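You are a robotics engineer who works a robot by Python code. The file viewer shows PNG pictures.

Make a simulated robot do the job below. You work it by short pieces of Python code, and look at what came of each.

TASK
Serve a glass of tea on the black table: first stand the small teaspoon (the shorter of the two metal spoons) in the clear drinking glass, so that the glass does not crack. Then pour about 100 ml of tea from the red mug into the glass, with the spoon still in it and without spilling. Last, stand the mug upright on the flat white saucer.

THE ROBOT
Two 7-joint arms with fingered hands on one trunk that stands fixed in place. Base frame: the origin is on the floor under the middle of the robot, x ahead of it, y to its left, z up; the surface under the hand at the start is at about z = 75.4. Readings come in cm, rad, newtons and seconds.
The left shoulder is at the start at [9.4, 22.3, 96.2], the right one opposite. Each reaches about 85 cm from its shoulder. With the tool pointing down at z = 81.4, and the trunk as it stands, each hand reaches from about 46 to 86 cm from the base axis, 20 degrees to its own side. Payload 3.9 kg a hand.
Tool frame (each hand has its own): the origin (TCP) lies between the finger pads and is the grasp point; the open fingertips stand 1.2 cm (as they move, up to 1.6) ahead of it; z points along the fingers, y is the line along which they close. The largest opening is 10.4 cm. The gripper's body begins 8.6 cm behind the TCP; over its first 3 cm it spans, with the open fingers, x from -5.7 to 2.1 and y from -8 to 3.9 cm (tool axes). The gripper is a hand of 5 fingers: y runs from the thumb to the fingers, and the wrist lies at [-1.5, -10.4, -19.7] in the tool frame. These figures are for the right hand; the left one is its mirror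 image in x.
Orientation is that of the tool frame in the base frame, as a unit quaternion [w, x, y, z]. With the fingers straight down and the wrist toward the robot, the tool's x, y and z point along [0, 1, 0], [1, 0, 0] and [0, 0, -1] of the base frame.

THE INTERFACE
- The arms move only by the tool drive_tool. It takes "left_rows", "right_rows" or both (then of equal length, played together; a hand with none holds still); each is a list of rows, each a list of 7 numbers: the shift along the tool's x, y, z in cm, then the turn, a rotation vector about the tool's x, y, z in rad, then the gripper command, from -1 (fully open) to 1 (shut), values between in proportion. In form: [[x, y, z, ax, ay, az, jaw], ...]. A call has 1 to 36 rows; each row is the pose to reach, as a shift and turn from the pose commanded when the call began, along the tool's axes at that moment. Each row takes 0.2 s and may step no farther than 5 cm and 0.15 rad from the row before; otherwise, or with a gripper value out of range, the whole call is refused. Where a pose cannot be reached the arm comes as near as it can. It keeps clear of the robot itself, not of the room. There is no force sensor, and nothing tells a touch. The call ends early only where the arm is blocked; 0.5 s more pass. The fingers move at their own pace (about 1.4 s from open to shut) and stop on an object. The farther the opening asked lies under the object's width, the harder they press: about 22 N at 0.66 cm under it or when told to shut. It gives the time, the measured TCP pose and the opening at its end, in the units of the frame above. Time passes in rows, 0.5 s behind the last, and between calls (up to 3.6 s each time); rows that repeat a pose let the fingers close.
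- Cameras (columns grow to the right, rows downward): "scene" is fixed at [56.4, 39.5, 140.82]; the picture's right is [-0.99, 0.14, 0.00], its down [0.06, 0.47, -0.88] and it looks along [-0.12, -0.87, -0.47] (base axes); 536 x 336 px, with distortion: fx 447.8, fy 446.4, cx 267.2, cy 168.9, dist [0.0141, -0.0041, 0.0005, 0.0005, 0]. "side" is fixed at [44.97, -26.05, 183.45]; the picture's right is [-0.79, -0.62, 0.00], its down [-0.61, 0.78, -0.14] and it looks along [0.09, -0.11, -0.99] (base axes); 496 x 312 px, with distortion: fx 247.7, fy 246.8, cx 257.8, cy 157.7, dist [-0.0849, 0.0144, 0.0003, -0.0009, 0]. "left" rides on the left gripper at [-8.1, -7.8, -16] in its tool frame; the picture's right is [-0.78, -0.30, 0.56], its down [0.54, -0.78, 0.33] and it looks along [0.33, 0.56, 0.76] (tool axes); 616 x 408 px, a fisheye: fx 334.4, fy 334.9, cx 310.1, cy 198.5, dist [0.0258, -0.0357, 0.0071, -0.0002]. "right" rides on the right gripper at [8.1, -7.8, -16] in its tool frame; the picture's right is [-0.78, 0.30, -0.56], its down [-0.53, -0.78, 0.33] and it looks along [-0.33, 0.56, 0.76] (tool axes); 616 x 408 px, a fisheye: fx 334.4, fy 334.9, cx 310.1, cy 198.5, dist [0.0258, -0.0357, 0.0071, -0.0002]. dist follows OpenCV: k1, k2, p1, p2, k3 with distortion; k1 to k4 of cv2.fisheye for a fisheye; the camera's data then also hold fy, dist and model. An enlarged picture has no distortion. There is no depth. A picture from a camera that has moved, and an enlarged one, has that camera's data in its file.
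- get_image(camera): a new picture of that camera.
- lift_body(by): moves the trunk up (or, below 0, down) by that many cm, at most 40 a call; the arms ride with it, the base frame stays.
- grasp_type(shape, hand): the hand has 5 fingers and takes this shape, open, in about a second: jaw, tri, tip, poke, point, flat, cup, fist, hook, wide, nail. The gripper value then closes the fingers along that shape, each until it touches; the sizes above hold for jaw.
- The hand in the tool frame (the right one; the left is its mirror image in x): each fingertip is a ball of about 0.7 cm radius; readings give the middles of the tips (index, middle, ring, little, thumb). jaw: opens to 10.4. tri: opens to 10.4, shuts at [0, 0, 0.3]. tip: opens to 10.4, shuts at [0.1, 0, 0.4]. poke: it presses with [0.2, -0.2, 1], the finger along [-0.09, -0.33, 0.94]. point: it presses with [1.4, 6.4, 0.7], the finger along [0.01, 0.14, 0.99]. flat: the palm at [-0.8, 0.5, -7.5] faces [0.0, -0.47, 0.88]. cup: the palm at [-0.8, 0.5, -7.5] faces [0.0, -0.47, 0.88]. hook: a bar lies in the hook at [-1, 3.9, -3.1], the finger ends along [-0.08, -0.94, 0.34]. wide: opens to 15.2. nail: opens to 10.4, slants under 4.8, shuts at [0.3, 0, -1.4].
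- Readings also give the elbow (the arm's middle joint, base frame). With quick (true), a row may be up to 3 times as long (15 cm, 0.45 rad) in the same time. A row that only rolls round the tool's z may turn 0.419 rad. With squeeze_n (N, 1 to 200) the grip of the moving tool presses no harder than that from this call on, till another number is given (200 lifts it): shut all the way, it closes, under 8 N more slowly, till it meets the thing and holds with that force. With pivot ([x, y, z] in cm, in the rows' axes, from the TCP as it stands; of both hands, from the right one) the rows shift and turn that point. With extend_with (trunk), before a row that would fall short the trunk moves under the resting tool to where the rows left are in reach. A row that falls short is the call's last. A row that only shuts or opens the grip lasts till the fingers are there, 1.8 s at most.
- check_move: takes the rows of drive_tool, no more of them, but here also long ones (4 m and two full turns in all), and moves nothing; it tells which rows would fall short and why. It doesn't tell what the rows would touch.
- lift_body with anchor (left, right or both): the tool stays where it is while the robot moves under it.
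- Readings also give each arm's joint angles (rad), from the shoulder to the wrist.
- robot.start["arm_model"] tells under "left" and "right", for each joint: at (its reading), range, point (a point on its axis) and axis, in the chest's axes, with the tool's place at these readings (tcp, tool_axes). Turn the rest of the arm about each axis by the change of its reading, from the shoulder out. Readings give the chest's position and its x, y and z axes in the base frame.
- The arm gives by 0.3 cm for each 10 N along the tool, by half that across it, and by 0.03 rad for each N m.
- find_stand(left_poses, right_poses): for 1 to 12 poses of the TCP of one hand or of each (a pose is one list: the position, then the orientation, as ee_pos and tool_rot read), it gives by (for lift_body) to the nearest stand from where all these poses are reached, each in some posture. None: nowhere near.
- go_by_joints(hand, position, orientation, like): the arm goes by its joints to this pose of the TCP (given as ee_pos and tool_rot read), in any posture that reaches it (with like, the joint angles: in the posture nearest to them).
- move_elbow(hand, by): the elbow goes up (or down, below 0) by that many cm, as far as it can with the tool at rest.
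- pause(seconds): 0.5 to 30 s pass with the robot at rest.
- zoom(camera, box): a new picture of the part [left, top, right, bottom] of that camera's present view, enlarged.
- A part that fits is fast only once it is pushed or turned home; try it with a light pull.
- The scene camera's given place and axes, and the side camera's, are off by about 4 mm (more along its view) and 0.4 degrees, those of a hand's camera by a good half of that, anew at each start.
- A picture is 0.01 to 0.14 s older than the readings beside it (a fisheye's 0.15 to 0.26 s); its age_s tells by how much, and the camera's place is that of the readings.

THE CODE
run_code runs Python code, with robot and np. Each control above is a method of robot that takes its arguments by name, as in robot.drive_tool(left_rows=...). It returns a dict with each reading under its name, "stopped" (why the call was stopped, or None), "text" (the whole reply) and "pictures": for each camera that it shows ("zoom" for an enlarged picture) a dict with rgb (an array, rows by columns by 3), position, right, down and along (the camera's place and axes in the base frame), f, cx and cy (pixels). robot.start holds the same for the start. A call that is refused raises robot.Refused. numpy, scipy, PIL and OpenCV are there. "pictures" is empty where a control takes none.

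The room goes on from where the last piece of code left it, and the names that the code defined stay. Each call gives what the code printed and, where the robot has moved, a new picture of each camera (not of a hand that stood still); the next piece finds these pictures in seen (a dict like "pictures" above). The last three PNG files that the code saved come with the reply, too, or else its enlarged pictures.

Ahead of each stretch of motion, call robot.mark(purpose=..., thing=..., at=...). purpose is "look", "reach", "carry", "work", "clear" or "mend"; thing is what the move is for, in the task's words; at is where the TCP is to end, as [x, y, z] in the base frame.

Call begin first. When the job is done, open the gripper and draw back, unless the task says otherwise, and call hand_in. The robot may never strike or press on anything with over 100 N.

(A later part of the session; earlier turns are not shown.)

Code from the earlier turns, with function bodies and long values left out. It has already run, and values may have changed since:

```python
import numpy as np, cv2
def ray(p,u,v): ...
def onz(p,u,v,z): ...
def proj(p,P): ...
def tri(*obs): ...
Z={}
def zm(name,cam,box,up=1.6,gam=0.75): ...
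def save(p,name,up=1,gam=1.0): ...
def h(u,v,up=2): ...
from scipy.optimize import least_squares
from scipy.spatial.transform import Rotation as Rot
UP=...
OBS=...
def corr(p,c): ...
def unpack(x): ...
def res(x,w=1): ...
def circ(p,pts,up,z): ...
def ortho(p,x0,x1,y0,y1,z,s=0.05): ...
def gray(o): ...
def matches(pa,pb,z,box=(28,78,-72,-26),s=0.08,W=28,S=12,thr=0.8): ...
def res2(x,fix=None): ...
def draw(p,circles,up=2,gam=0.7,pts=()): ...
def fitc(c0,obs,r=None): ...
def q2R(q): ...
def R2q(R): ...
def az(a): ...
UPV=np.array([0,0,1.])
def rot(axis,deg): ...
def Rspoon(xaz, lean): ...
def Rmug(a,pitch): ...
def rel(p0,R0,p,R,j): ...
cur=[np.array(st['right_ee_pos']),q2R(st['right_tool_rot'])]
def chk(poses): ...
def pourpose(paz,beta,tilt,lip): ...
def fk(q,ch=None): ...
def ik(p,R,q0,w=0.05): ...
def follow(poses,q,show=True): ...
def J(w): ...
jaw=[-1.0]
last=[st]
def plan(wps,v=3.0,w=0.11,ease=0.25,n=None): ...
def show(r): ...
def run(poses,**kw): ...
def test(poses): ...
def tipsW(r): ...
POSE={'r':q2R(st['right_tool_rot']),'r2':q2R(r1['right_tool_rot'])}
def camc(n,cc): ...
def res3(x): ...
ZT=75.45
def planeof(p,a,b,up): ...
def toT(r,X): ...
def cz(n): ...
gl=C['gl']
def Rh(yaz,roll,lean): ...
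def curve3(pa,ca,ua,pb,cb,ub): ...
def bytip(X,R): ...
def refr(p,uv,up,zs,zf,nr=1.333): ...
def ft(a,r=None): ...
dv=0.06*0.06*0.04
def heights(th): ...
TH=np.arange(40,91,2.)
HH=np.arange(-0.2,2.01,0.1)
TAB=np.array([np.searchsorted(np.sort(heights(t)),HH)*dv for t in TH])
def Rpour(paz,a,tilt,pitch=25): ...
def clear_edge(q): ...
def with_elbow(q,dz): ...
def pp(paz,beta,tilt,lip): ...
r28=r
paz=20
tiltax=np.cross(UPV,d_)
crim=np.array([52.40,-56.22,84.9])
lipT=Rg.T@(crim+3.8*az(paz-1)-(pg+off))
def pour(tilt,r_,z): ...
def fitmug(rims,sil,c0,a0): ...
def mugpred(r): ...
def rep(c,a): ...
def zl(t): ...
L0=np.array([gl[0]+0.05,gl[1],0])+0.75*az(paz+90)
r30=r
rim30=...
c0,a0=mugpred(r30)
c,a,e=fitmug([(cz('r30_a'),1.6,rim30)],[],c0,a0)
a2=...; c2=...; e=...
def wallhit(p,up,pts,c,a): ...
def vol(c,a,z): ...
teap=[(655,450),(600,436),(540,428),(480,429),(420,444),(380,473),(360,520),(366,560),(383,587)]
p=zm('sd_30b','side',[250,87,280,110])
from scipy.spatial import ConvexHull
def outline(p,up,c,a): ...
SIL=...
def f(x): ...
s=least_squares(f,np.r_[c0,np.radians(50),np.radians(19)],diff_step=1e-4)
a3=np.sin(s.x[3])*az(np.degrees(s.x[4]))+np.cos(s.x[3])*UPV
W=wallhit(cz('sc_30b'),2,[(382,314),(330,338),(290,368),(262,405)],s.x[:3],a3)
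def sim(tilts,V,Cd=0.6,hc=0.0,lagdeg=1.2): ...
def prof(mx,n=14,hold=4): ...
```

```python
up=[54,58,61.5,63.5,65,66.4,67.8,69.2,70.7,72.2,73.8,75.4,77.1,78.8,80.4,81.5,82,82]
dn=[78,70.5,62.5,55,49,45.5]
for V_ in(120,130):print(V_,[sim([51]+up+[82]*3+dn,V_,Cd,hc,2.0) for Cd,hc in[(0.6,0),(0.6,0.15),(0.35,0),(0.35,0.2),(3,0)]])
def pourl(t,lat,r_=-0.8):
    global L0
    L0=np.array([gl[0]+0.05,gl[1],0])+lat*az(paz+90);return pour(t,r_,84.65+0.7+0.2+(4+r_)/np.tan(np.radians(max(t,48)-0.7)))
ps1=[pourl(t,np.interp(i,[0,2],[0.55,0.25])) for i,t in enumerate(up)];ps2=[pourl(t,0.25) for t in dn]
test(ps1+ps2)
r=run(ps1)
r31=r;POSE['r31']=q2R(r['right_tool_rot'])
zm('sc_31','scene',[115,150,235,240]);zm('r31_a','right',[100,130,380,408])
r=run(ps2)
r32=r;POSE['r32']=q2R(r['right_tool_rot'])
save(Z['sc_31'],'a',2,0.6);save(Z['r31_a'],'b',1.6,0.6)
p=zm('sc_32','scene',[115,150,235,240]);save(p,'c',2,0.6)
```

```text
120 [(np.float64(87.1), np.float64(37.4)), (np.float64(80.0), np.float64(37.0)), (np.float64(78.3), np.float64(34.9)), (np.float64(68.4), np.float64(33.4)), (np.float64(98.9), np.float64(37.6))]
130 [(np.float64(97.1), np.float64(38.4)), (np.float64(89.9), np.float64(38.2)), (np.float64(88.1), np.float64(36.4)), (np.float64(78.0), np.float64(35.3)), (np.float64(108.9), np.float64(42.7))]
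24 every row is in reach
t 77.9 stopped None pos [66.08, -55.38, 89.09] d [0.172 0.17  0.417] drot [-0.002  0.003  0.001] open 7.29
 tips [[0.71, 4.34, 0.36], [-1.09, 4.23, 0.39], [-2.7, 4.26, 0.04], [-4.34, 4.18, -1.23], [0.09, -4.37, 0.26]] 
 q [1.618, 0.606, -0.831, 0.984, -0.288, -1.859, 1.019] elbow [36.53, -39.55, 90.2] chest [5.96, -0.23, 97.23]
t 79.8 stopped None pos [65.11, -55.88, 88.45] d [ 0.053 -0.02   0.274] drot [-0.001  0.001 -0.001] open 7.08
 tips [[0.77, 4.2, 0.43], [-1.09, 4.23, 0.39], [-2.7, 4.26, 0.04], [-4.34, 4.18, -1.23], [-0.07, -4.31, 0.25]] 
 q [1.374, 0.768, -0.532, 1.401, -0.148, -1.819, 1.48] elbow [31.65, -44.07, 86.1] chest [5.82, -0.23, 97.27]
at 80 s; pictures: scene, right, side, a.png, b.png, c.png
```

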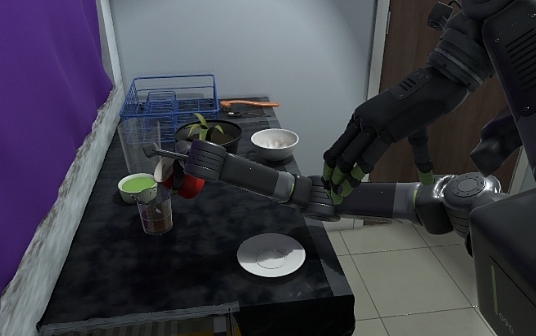

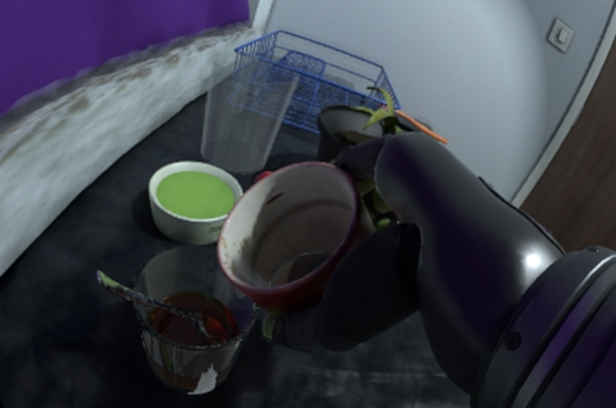

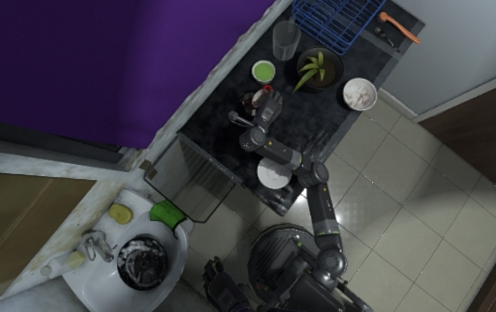

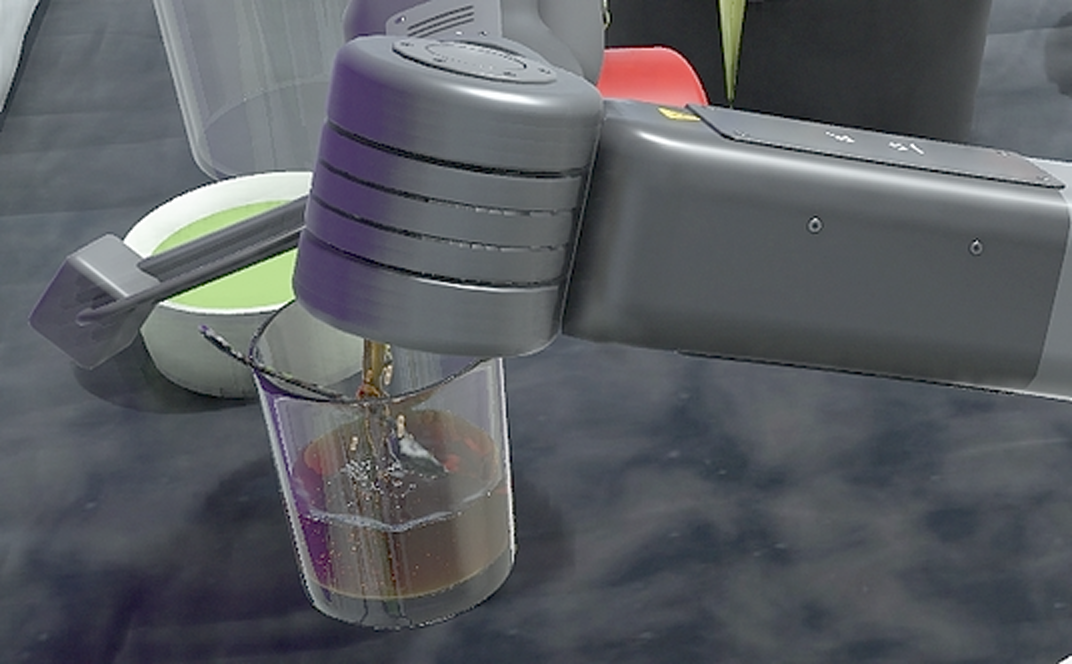

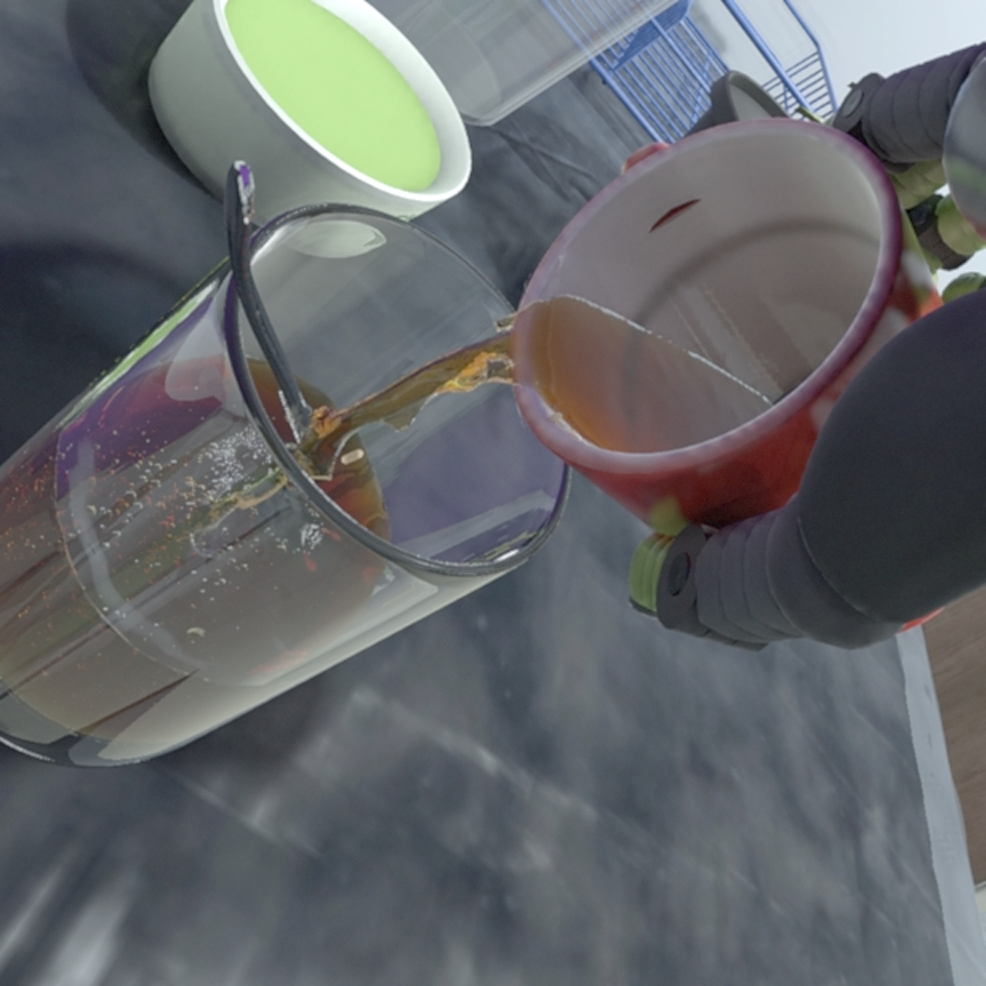

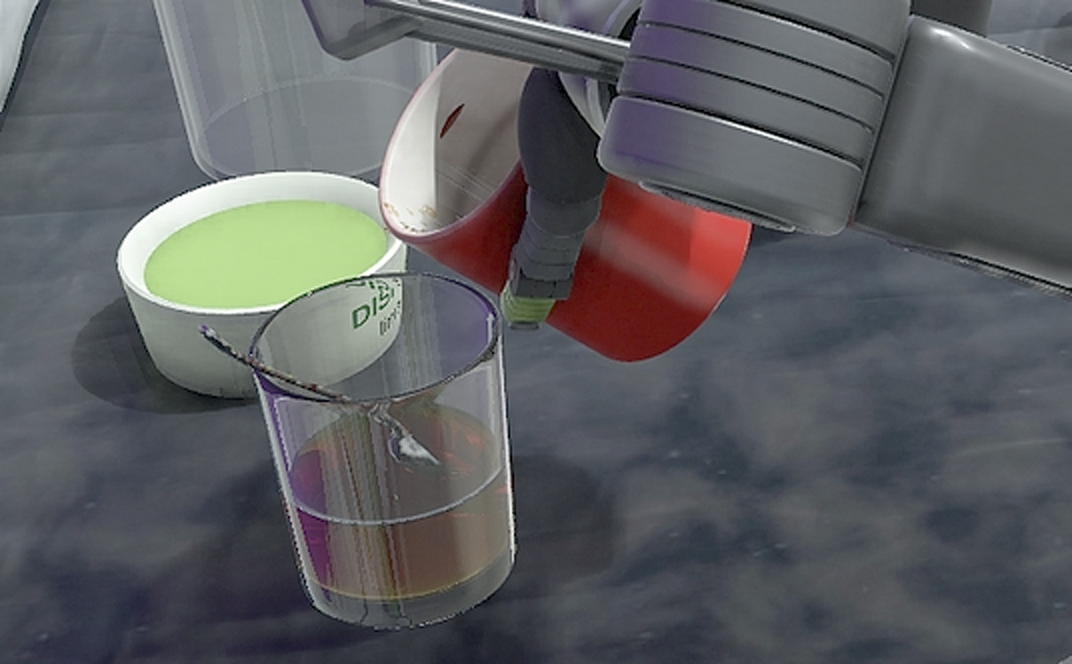

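```python
p=zm('sc_g33','scene',[135,200,185,238]);save(p,'a',2,0.6)
p=zm('l_g33','left',[520,0,580,45]);save(p,'b',1.6,0.6)
p=zm('r32_a','right',[110,240,270,400]);save(p,'c',1.8,0.55)
```

```text
at 80 s; pictures: a.png, b.png, c.png
```

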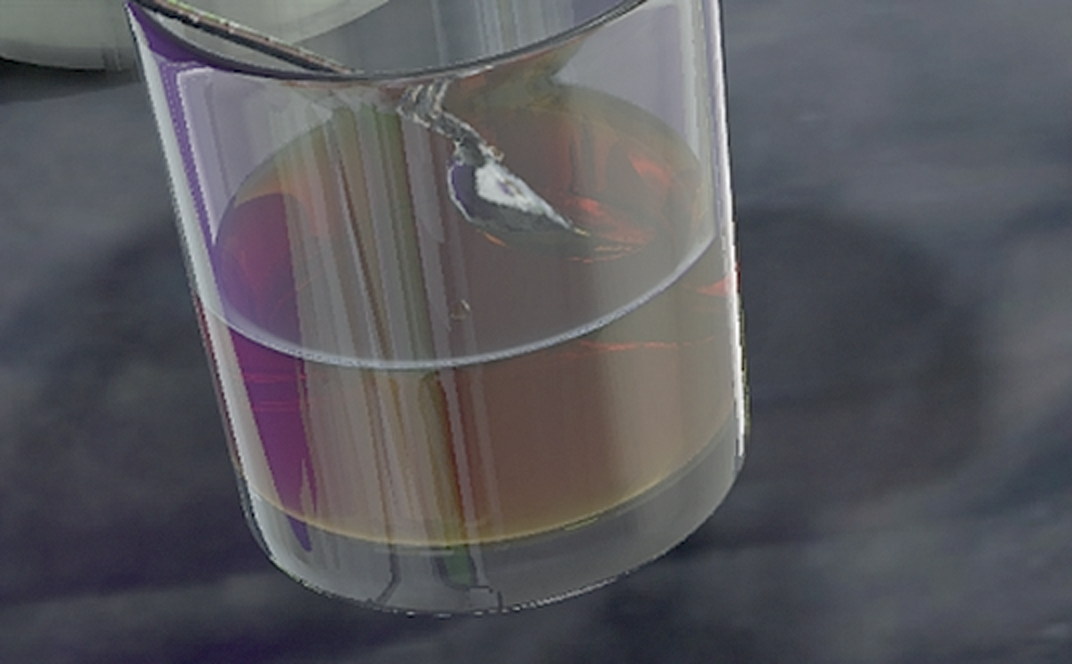

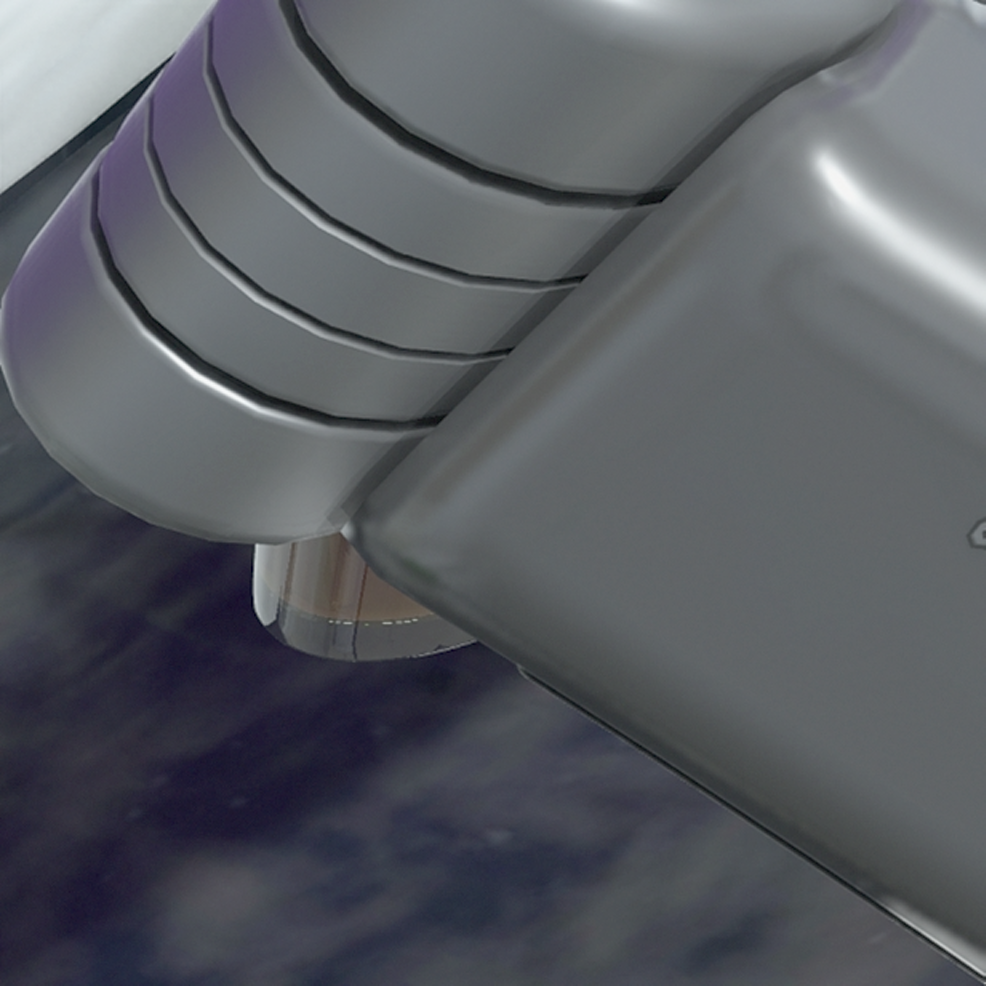

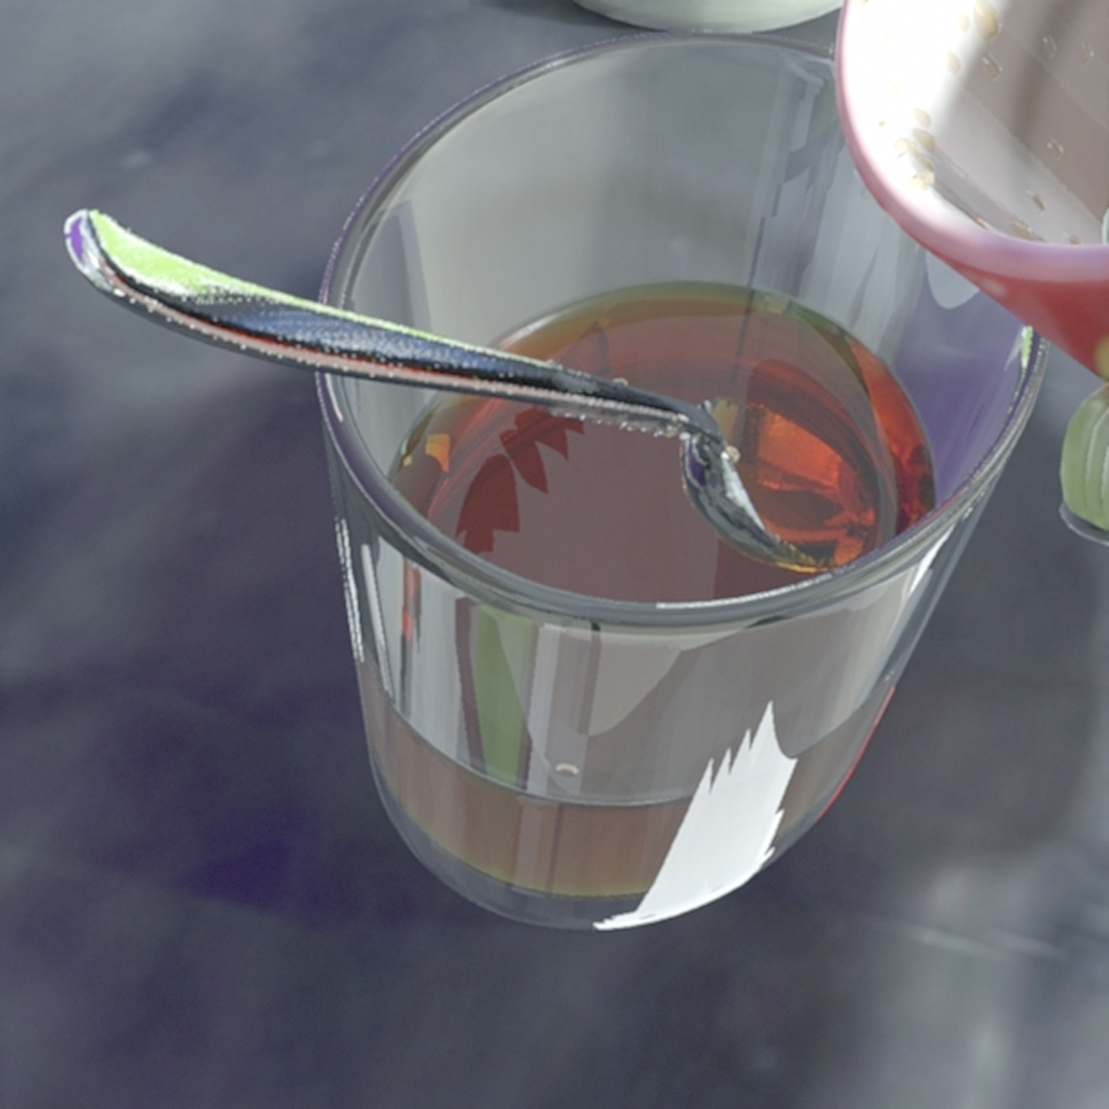

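```python
UP.update({'sc_g33':2,'r32_a':1.8})
def front(p,up,pts,c,rf):
    out=[]
    for uv in pts:
        o,d=ray(p,*h(*uv,up));t=np.linalg.norm(np.r_[c[:2],79]-o)+np.arange(-9,3,0.005);X=o+t[:,None]*d
        f=np.linalg.norm(X[:,:2]-c[:2],axis=1)-rf(X[:,2]);out.append(X[np.argmax(f<0),2])
    return np.round(out,2)
rin=lambda z:3.28+(z-76.6)*(3.79-3.28)/8.0
cs,_=circ(cz('sc_glass'),OBS[4][2],2,84.6);print(cs)
print('level',front(cz('sc_g33'),2,[(300,356),(400,367),(500,358),(600,325)],cs,rin),'floor',front(cz('sc_g33'),2,[(330,531),(430,546),(540,534),(620,505)],cs,rin))
print('film',front(cz('sc_g24b'),2,[(350,486),(450,493),(560,487),(660,462)],cs,rin),'floor',front(cz('sc_g24b'),2,[(350,505),(450,515),(560,508),(660,484)],cs,rin))
print('free fit',fitc(cs,[('sc_g33',[(300,356),(400,367),(500,358),(600,325),(680,275),(711,200),(650,115),(570,85),(270,160),(216,245),(225,320)])]))
cr,e=circ(cz('r32_a'),[(690,31),(560,55),(430,125),(345,230),(316,370),(345,480),(450,585),(600,625),(760,612),(900,555),(1010,450),(1046,360)],1.8,84.6);print(cr,e)
print('hand: surface',fitc(cr,[('r32_a',[(690,281),(580,298),(490,345),(395,460),(800,303),(880,365),(930,460)])]))
print('hand level',front(cz('r32_a'),1.8,[(450,760),(520,793),(600,806),(680,800)],cr,rin),'floor',front(cz('r32_a'),1.8,[(480,872),(560,894),(620,896)],cr,rin))
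def Vg(z0,z1): z=np.linspace(z0,z1,200);return np.trapezoid(np.pi*rin(z)**2,z)
for z in(79.0,79.1,79.2,79.3,79.4,79.5,79.6):print(z,round(Vg(76.6,z),1),round(Vg(76.85,z),1))
```

```text
[ 70.484 -53.971   4.013]
level [79.62 79.69 79.68 79.69] floor [76.5  76.56 76.55 76.56]
film [76.75 76.86 76.82 76.78] floor [76.47 76.55 76.54 76.49]
free fit (array([79.679,  3.482]), np.float64(0.1286328550352338))
[ 70.381 -53.65    3.942] 0.08469131120717055
hand: surface (array([79.923,  3.407]), np.float64(0.04136607412954563))
hand level [79.22 79.34 79.39 79.35] floor [76.07 76.21 76.13]
79.0 85.0 76.5
79.1 88.7 80.2
79.2 92.4 83.9
79.3 96.1 87.6
79.4 99.9 91.4
79.5 103.6 95.2
79.6 107.4 98.9
at 80 s; pictures: none, as the robot has not moved
```

```python
sau=np.array([44.78,-37.35,76.1])
baseT=toT(r28,[crim[0],crim[1],ZT])
off=np.array([0.08,0.02,0.25])
def bybase(X,R): return np.array(X)-R@baseT-off
Rs_=Rmug(54,27)
robot.mark(purpose='carry',thing='red mug to the white saucer',at=[float(x) for x in bybase(sau,Rs_)+off])
wp=[pourl(30,0.25,-3.0)[:2]+(1,),(bybase([57,-55,80.8],rot(tiltax,6)@Rmug(-6,27)),rot(tiltax,6)@Rmug(-6,27),1),(bybase([50,-47,81],Rmug(22,27)),Rmug(22,27),1),(bybase(sau+[0.5,-1.2,3.6],Rmug(50,27)),Rmug(50,27),1),(bybase(sau+[0,0,1.8],Rs_),Rs_,1)]
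ps=plan(wp,v=1.8,w=0.095,ease=0.2);test(ps)
q=np.array(last[0]['right_joint angles'])
for p_,R_,_ in ps[1::3]:
    q=follow([(p_,R_)],q,show=False);print(p_+off+R_@baseT,p_+off+R_@lipT,q,'clear %.1f'%clear_edge(q)[0])
```

```text
26 every row is in reach
[ 60.818 -57.366  83.828] [ 69.53  -54.216  88.032] [ 1.325  0.78  -0.508  1.417 -0.137 -1.789  1.529] clear 9.8
[ 60.247 -57.576  80.515] [ 68.058 -54.754  86.391] [ 1.133  0.841 -0.384  1.563 -0.091 -1.717  1.722] clear 7.5
[ 58.574 -56.542  80.403] [ 64.518 -54.066  88.28 ] [ 0.86   0.928 -0.139  1.81   0.031 -1.615  1.913] clear 8.6
[ 56.08  -54.398  80.851] [ 60.174 -52.135  89.886] [ 0.527  0.94   0.188  2.031  0.157 -1.466  1.998] clear 10.4
[ 52.566 -50.657  80.977] [ 55.678 -47.811  90.236] [ 0.253  0.881  0.501  2.203  0.391 -1.318  1.839] clear 12.8
[ 49.451 -46.212  80.988] [ 51.52  -42.97   90.407] [ 0.079  0.796  0.716  2.307  0.676 -1.19   1.634] clear 14.9
[ 46.672 -41.432  80.492] [ 47.841 -37.768  89.911] [-0.039  0.755  0.837  2.35   0.999 -1.107  1.39 ] clear 16.4
[ 45.086 -38.112  79.302] [ 45.486 -34.287  88.721] [-0.094  0.731  0.86   2.334  1.24  -1.062  1.163] clear 16.1
[ 44.78 -37.35  77.9 ] [ 45.001 -33.51   87.319] [-0.112  0.704  0.839  2.321  1.281 -1.037  1.082] clear 15.2
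at 80 s; pictures: scene, side
```

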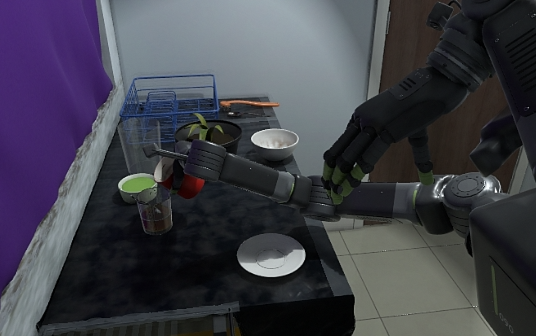

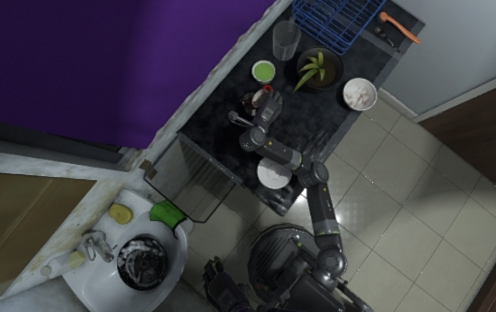

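```python
wp[0]=pour(30,-3.4,89.2)
ps=plan(wp,v=1.8,w=0.095,ease=0.2);test(ps)
t=np.linspace(0,2*np.pi,60)[:,None];rimpts=np.array([gl[0],gl[1],84.65])+4.0*(np.cos(t)*[1,0,0]+np.sin(t)*[0,1,0])
aT=POSE['r28'].T@UPV
def gap(p_,R_):
    b=p_+off+R_@baseT;a=R_@aT;e=rimpts-b;s_=e@a;rr=np.linalg.norm(e-s_[:,None]*a,axis=1)
    th=p_+off+R_@np.array([0,-4.3,0.3])
    return round(np.hypot(np.maximum(rr-4.0,0),np.maximum(np.maximum(s_-9.45,-s_),0)).min(),2),round(np.linalg.norm(rimpts-th,axis=1).min()-0.9,2)
gs=[gap(*cur)]+[gap(p_,R_) for p_,R_,_ in ps[:10]];print(gs)
assert min(g_[0] for g_ in gs)>0.5
r=run(ps)
r34=r;POSE['r34']=q2R(r['right_tool_rot'])
p=zm('sc_34','scene',[220,195,340,285]);save(p,'a',2,0.6)
p=zm('r34_a','right',[150,100,450,408]);save(p,'b',1.6,0.6)
p=zm('sd_34','side',[248,148,308,194]);save(p,'c',2,0.6)
```

```text
26 every row is in reach
[(np.float64(0.32), np.float64(1.38)), (np.float64(0.35), np.float64(1.39)), (np.float64(0.44), np.float64(1.45)), (np.float64(0.62), np.float64(1.57)), (np.float64(0.9), np.float64(1.8)), (np.float64(1.31), np.float64(2.23)), (np.float64(1.85), np.float64(2.91)), (np.float64(2.45), np.float64(3.8)), (np.float64(3.15), np.float64(4.84)), (np.float64(3.98), np.float64(6.02)), (np.float64(4.92), np.float64(7.31))]
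Traceback (most recent call last):
  File "code66", line 11, in <module>
    assert min(g_[0] for g_ in gs)>0.5
           ^^^^^^^^^^^^^^^^^^^^^^^^^^^
AssertionError
at 80 s; pictures: scene, side
```

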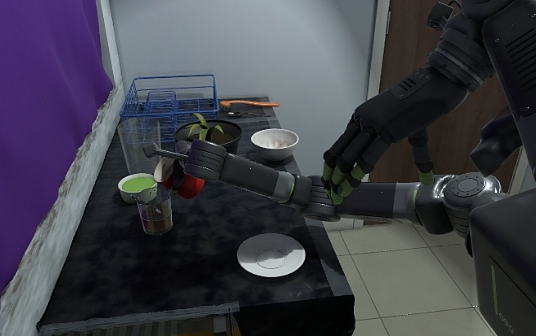

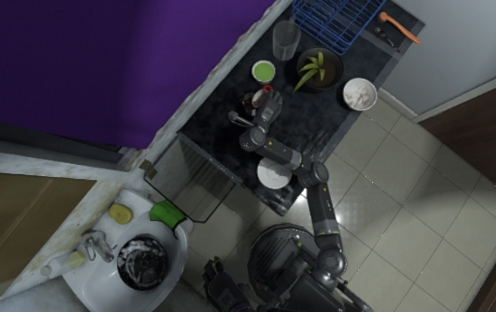

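```python
r=run(ps)
r34=r;POSE['r34']=q2R(r['right_tool_rot'])
p=zm('sc_34','scene',[220,195,340,285]);save(p,'a',2,0.6)
p=zm('r34_a','right',[150,100,450,408]);save(p,'b',1.6,0.6)
p=zm('sd_34','side',[248,148,308,194]);save(p,'c',2,0.6)
```

```text
t 85.5 stopped None pos [44.88, -36.89, 83.66] d [0.019 0.03  0.191] drot [-0.    -0.001 -0.001] open 7.02
 tips [[0.61, 4.32, 0.42], [-1.15, 4.37, 0.39], [-2.79, 4.35, 0.02], [-4.34, 4.18, -1.23], [-0.09, -4.2, 0.31]] 
 q [-0.162, 0.744, 0.848, 2.332, 1.285, -0.99, 1.115] elbow [0.21, -45.54, 75.18] chest [5.66, -0.14, 97.39]
at 86 s; pictures: scene, right, side, a.png, b.png, c.png
```

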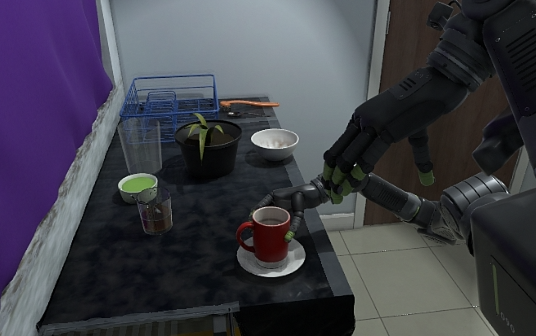

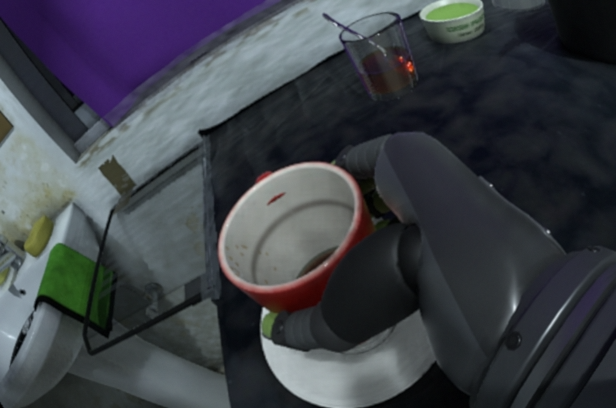

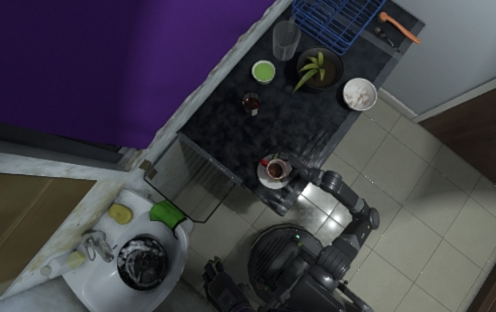

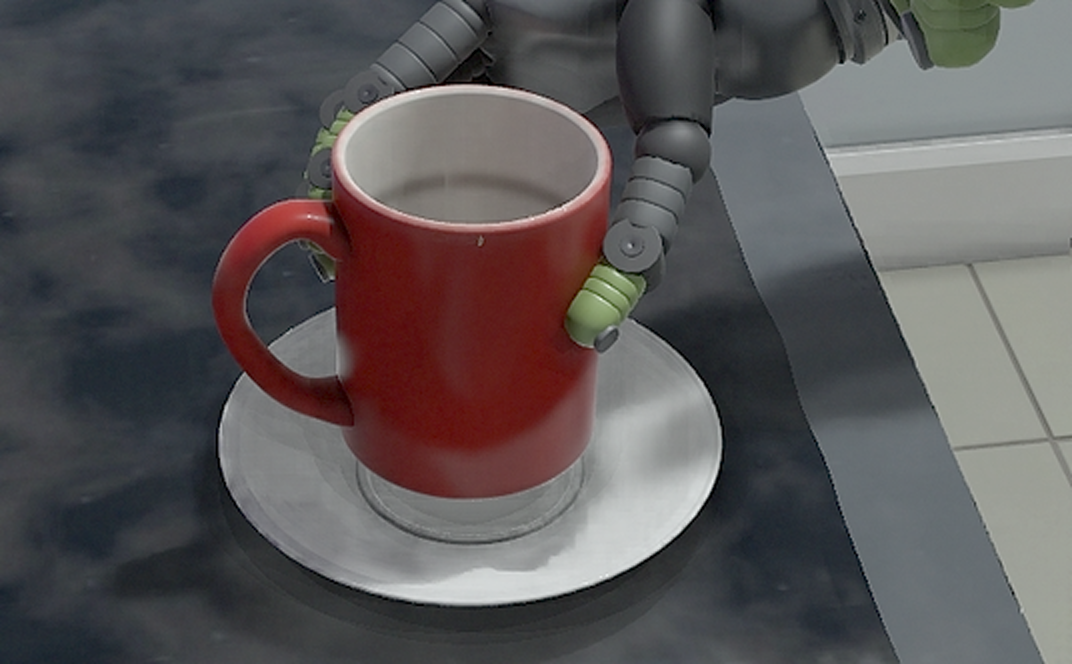

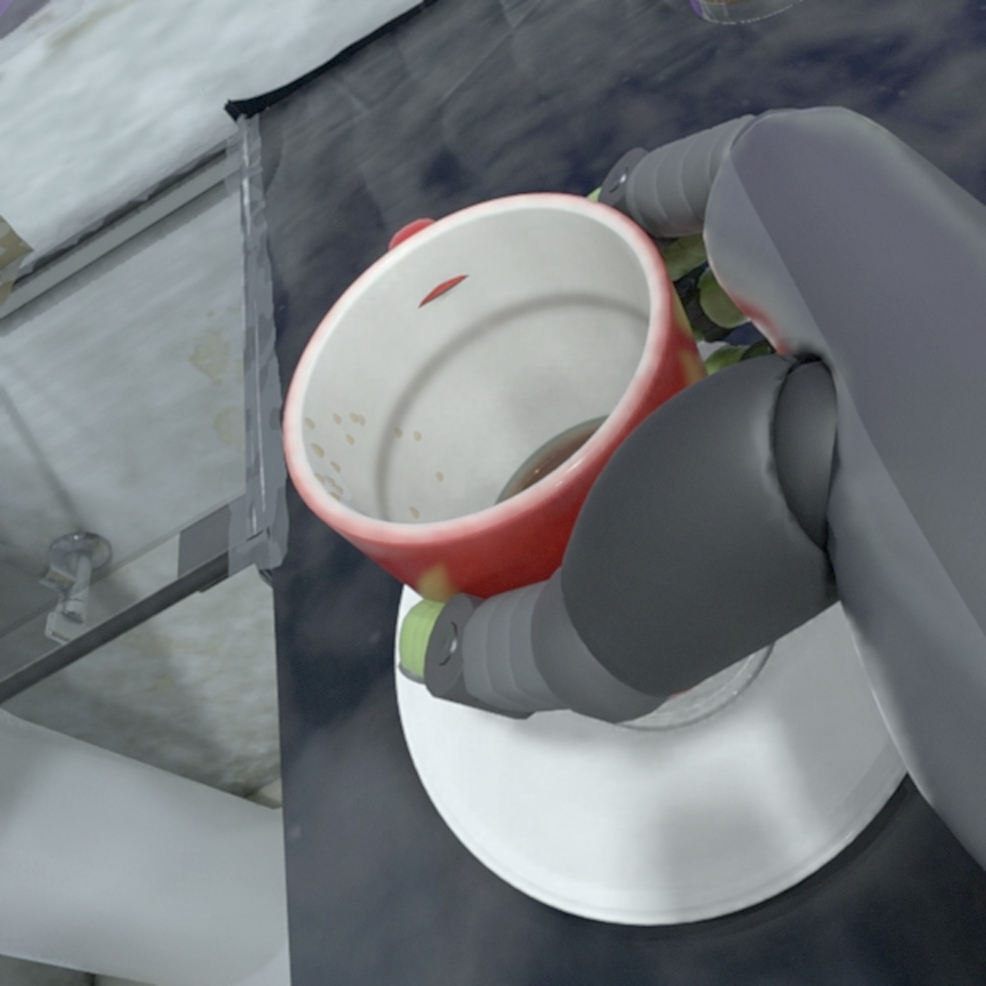

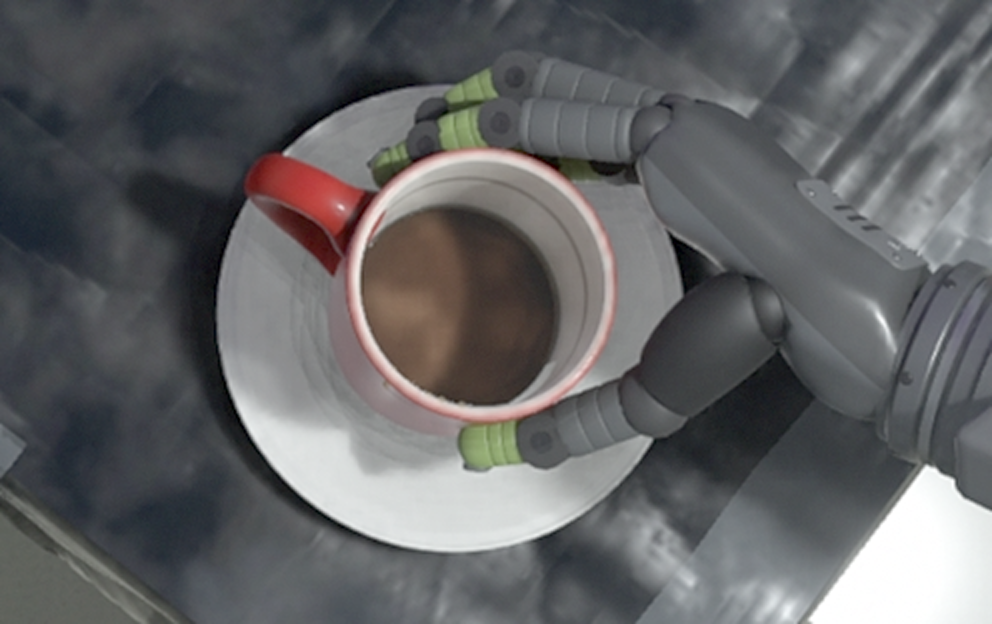

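```python
SIL=[(cz('sc_34'),2,[(332,160),(370,105),(470,84),(570,104),(611,160),(336,300),(342,430),(380,474),(470,498),(550,480),(593,430),(598,370),(606,225)]),
(cz('sd_34'),2,[(482,148),(570,178),(617,280),(590,365),(410,168),(330,300),(345,375),(390,417),(440,434)])]
c0,a0=mugpred(r34);print(c0,a0)
def f(x):
    a=np.r_[x[3:5],1];a/=np.linalg.norm(a);r=[]
    for p,up,pts in SIL:
        E_=outline(p,up,x[:3],a+np.array([1e-6,0,0])).equations;sc=p['f']*up/np.linalg.norm(x[:3]-p['position'])
        r+=list((np.array(pts)@E_[:,:2].T+E_[:,2]).max(1)/sc)
    return np.array(r)
s=least_squares(f,np.r_[c0,0.01,0.01],diff_step=1e-4,x_scale=[1,1,1,.1,.1]);a=np.r_[s.x[3:],1];a/=np.linalg.norm(a);print(s.x[:3],a,'base',s.x[:3]-9.45*a,s.fun)
c1_,a1_,e=fitmug([(cz('sc_34'),2,[(345,160),(380,110),(470,93),(560,110),(598,160),(565,205),(470,224),(380,205)]),(cz('sd_34'),2,[(362,285),(395,198),(482,163),(568,198),(603,285),(567,370),(482,405),(395,370)])],[(cz('sc_34'),2,[(336,300),(342,425),(595,420),(606,225)])],c0,a0+[1e-3,0,0]);print(c1_,a1_,c1_-9.45*a1_,e)
c2_,a2_,e=fitmug([(cz('r34_a'),1.6,[(545,208),(618,235),(650,300),(635,375),(580,448),(500,503),(410,523),(335,500),(301,435),(318,365),(375,287),(460,228)])],[],c0,a0+[1e-3,0,0]);print(c2_,a2_-POSE['r34']@POSE['r28'].T@np.array([0.02,-0.016,0]),e)
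print('saucer',circ(cz('sd_34'),[(217,320),(260,185),(370,95),(290,485),(450,552),(600,495),(682,300)],2,77.43),circ(cz('sc_34'),[(218,440),(280,550),(470,606),(660,548),(723,440),(680,355),(270,350)],2,77.43))
```

```text
[ 44.774 -37.332  87.291] [0.006 0.001 1.   ]
[ 44.661 -37.73   87.189] [-0.021 -0.05   0.999] base [ 44.855 -37.261  77.753] [-0.017  0.043 -0.009  0.08  -0.01   0.001  0.035  0.024  0.029  0.047  0.004 -0.018 -0.053 -0.043  0.059 -0.023 -0.043 -0.067 -0.042  0.014 -0.025
  0.023]
[ 44.659 -37.688  87.136] [-0.019 -0.047  0.999] [ 44.838 -37.245  77.698] 0.10270161428414412
[ 44.523 -37.462  87.012] [-0.016 -0.043  1.   ] 0.03706683237499794
saucer (array([ 44.746, -37.414,   7.463]), np.float64(0.08463748002776494)) (array([ 44.754, -37.282,   7.459]), np.float64(0.0814652025873217))
at 86 s; pictures: none, as the robot has not moved
```

```python
a=np.array([-0.019,-0.047,1]);a/=np.linalg.norm(a);b=np.array([44.85,-37.25,77.72])
v_=np.cross(a,UPV);Cr=Rot.from_rotvec(v_/np.linalg.norm(v_)*np.arccos(a[2])).as_matrix()
def place(zb): return np.array([44.76,-37.35,zb])+Cr@(cur[0]+off-b)-off
Rp=Cr@cur[1];p_mid=place(76.7);p_end=place(76.0)
r=run(plan([(p_mid,Rp,1),(p_end,Rp,1)],v=0.35,w=0.02,ease=0.3))
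r35=r;POSE['r35']=q2R(r['right_tool_rot'])
p=zm('sc_35','scene',[220,195,340,285]);save(p,'a',2,0.6)
p=zm('l_35','left',[530,70,616,200]);save(p,'b',1.6,0.7)
save(draw(cz('sc_35'),[((44.76,-37.35,76.07+9.45,3.6),(0,255,255)),((44.76,-37.35,76.07+0.1,3.55),(0,255,255))],2,0.6),'a')
```

```text
t 87.3 stopped None pos [44.97, -36.64, 82.01] d [0.085 0.098 0.287] drot [-0.002 -0.001  0.   ] open 7.03
 tips [[0.61, 4.32, 0.42], [-1.15, 4.37, 0.39], [-2.79, 4.35, 0.02], [-4.34, 4.18, -1.23], [-0.09, -4.2, 0.31]] 
 q [-0.178, 0.738, 0.815, 2.337, 1.23, -0.981, 1.093] elbow [-0.33, -45.5, 75.09] chest [5.64, -0.13, 97.4]
at 87 s; pictures: scene, right, side, b.png, a.png
```

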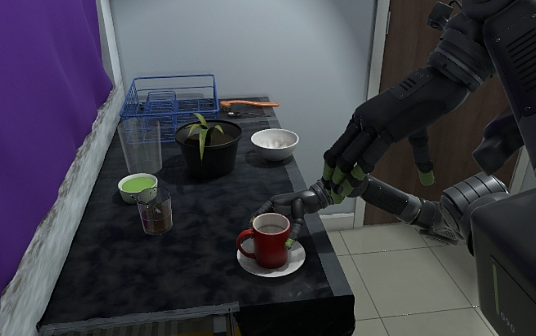

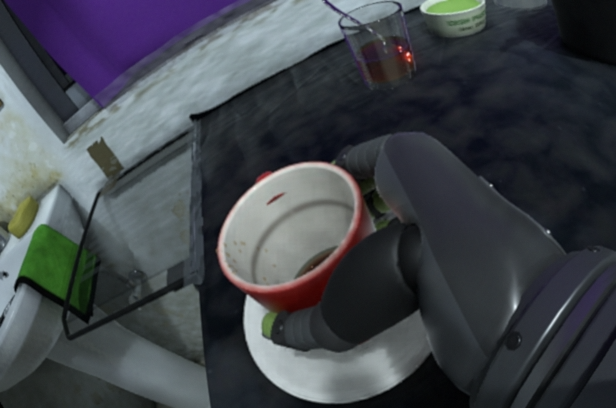

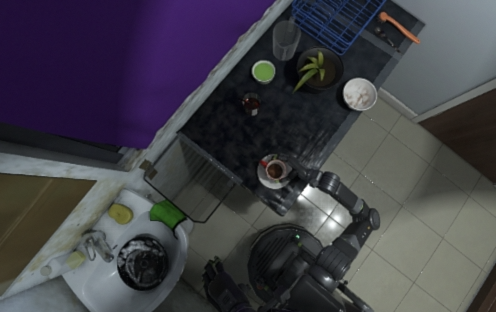

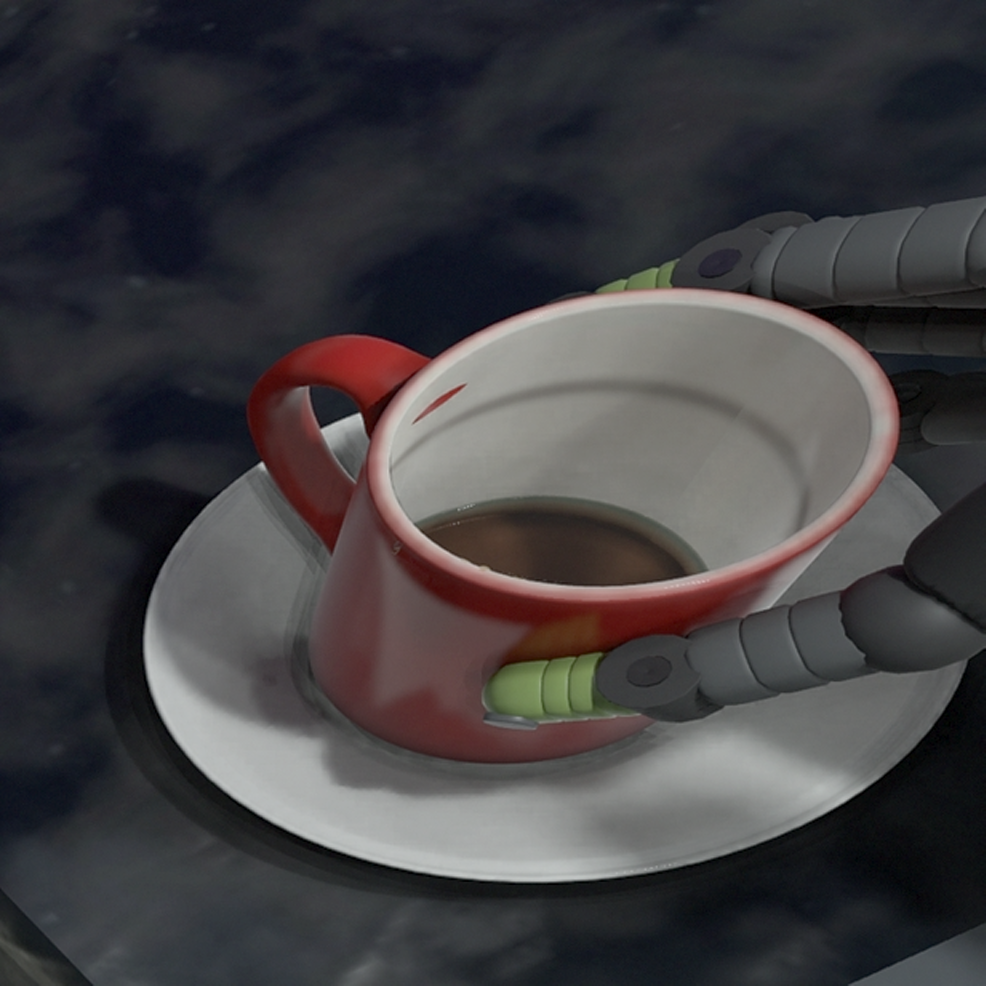

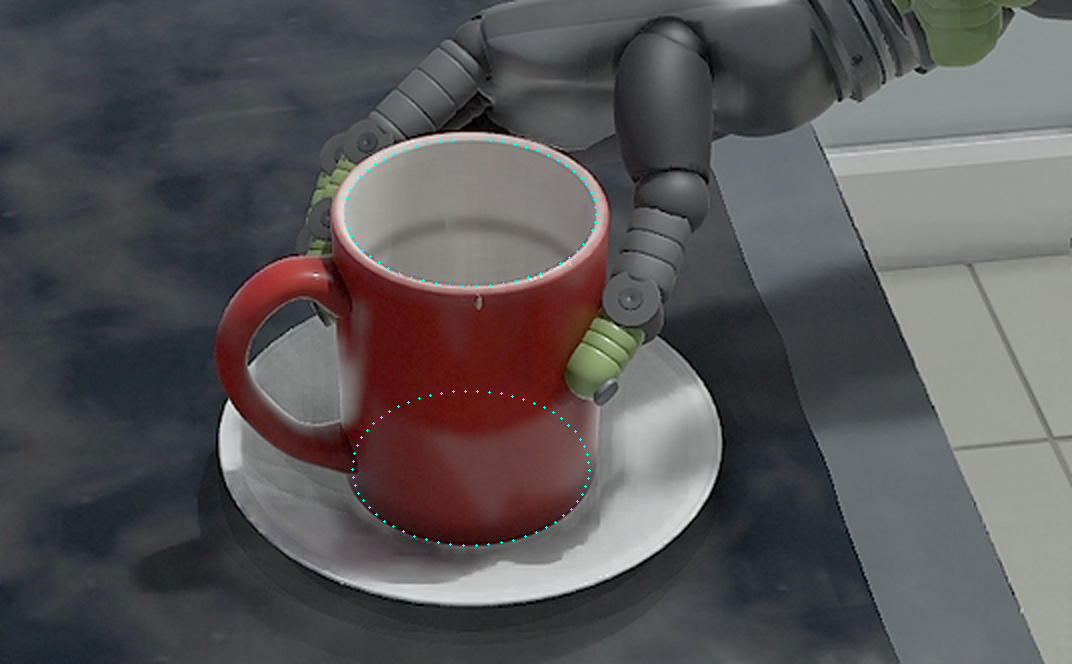

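```python
p0=cur[0].copy();bk=-az(54)
endp=p0+9.5*bk+[0,-1.5,14]
ps=[(p0,Rp,J(w)) for w in(7.0,7.7,8.5,9.4,10.4)]
j0=jaw[0];jaw[0]=-1
ps+=plan([(p0+3.5*bk+[0,0,2.2],Rp,-1),(p0+7*bk+[0,0,7],Rp,-1),(endp,Rmug(54,38),-1)],v=1.8,ease=0.3);jaw[0]=j0
test(ps)
robot.mark(purpose='clear',thing='red mug',at=[float(x) for x in endp])
r=run(ps)
p=zm('sc_36','scene',[105,165,345,290]);save(p,'a',2,0.6)
p=zm('sd_36','side',[225,80,335,200]);save(p,'b',2,0.6)
p=zm('l_36','left',[480,0,616,200]);save(p,'c',1.6,0.6)
```

```text
20 every row is in reach
t 92.8 stopped None pos [39.44, -45.85, 96.02] d [0.139 0.074 0.297] drot [ 0.004 -0.004 -0.004] open 10.34
 tips [[0.59, 5.92, 0.33], [-1.1, 5.89, 0.4], [-2.77, 6.04, 0.05], [-4.3, 5.75, -1.95], [0.03, -5.86, 0.17]] 
 q [-0.215, 1.045, 1.4, 2.119, 1.637, -1.426, 1.051] elbow [2.56, -51.44, 83.5] chest [5.62, -0.16, 97.39]
at 93 s; pictures: scene, right, side, a.png, b.png, c.png
```

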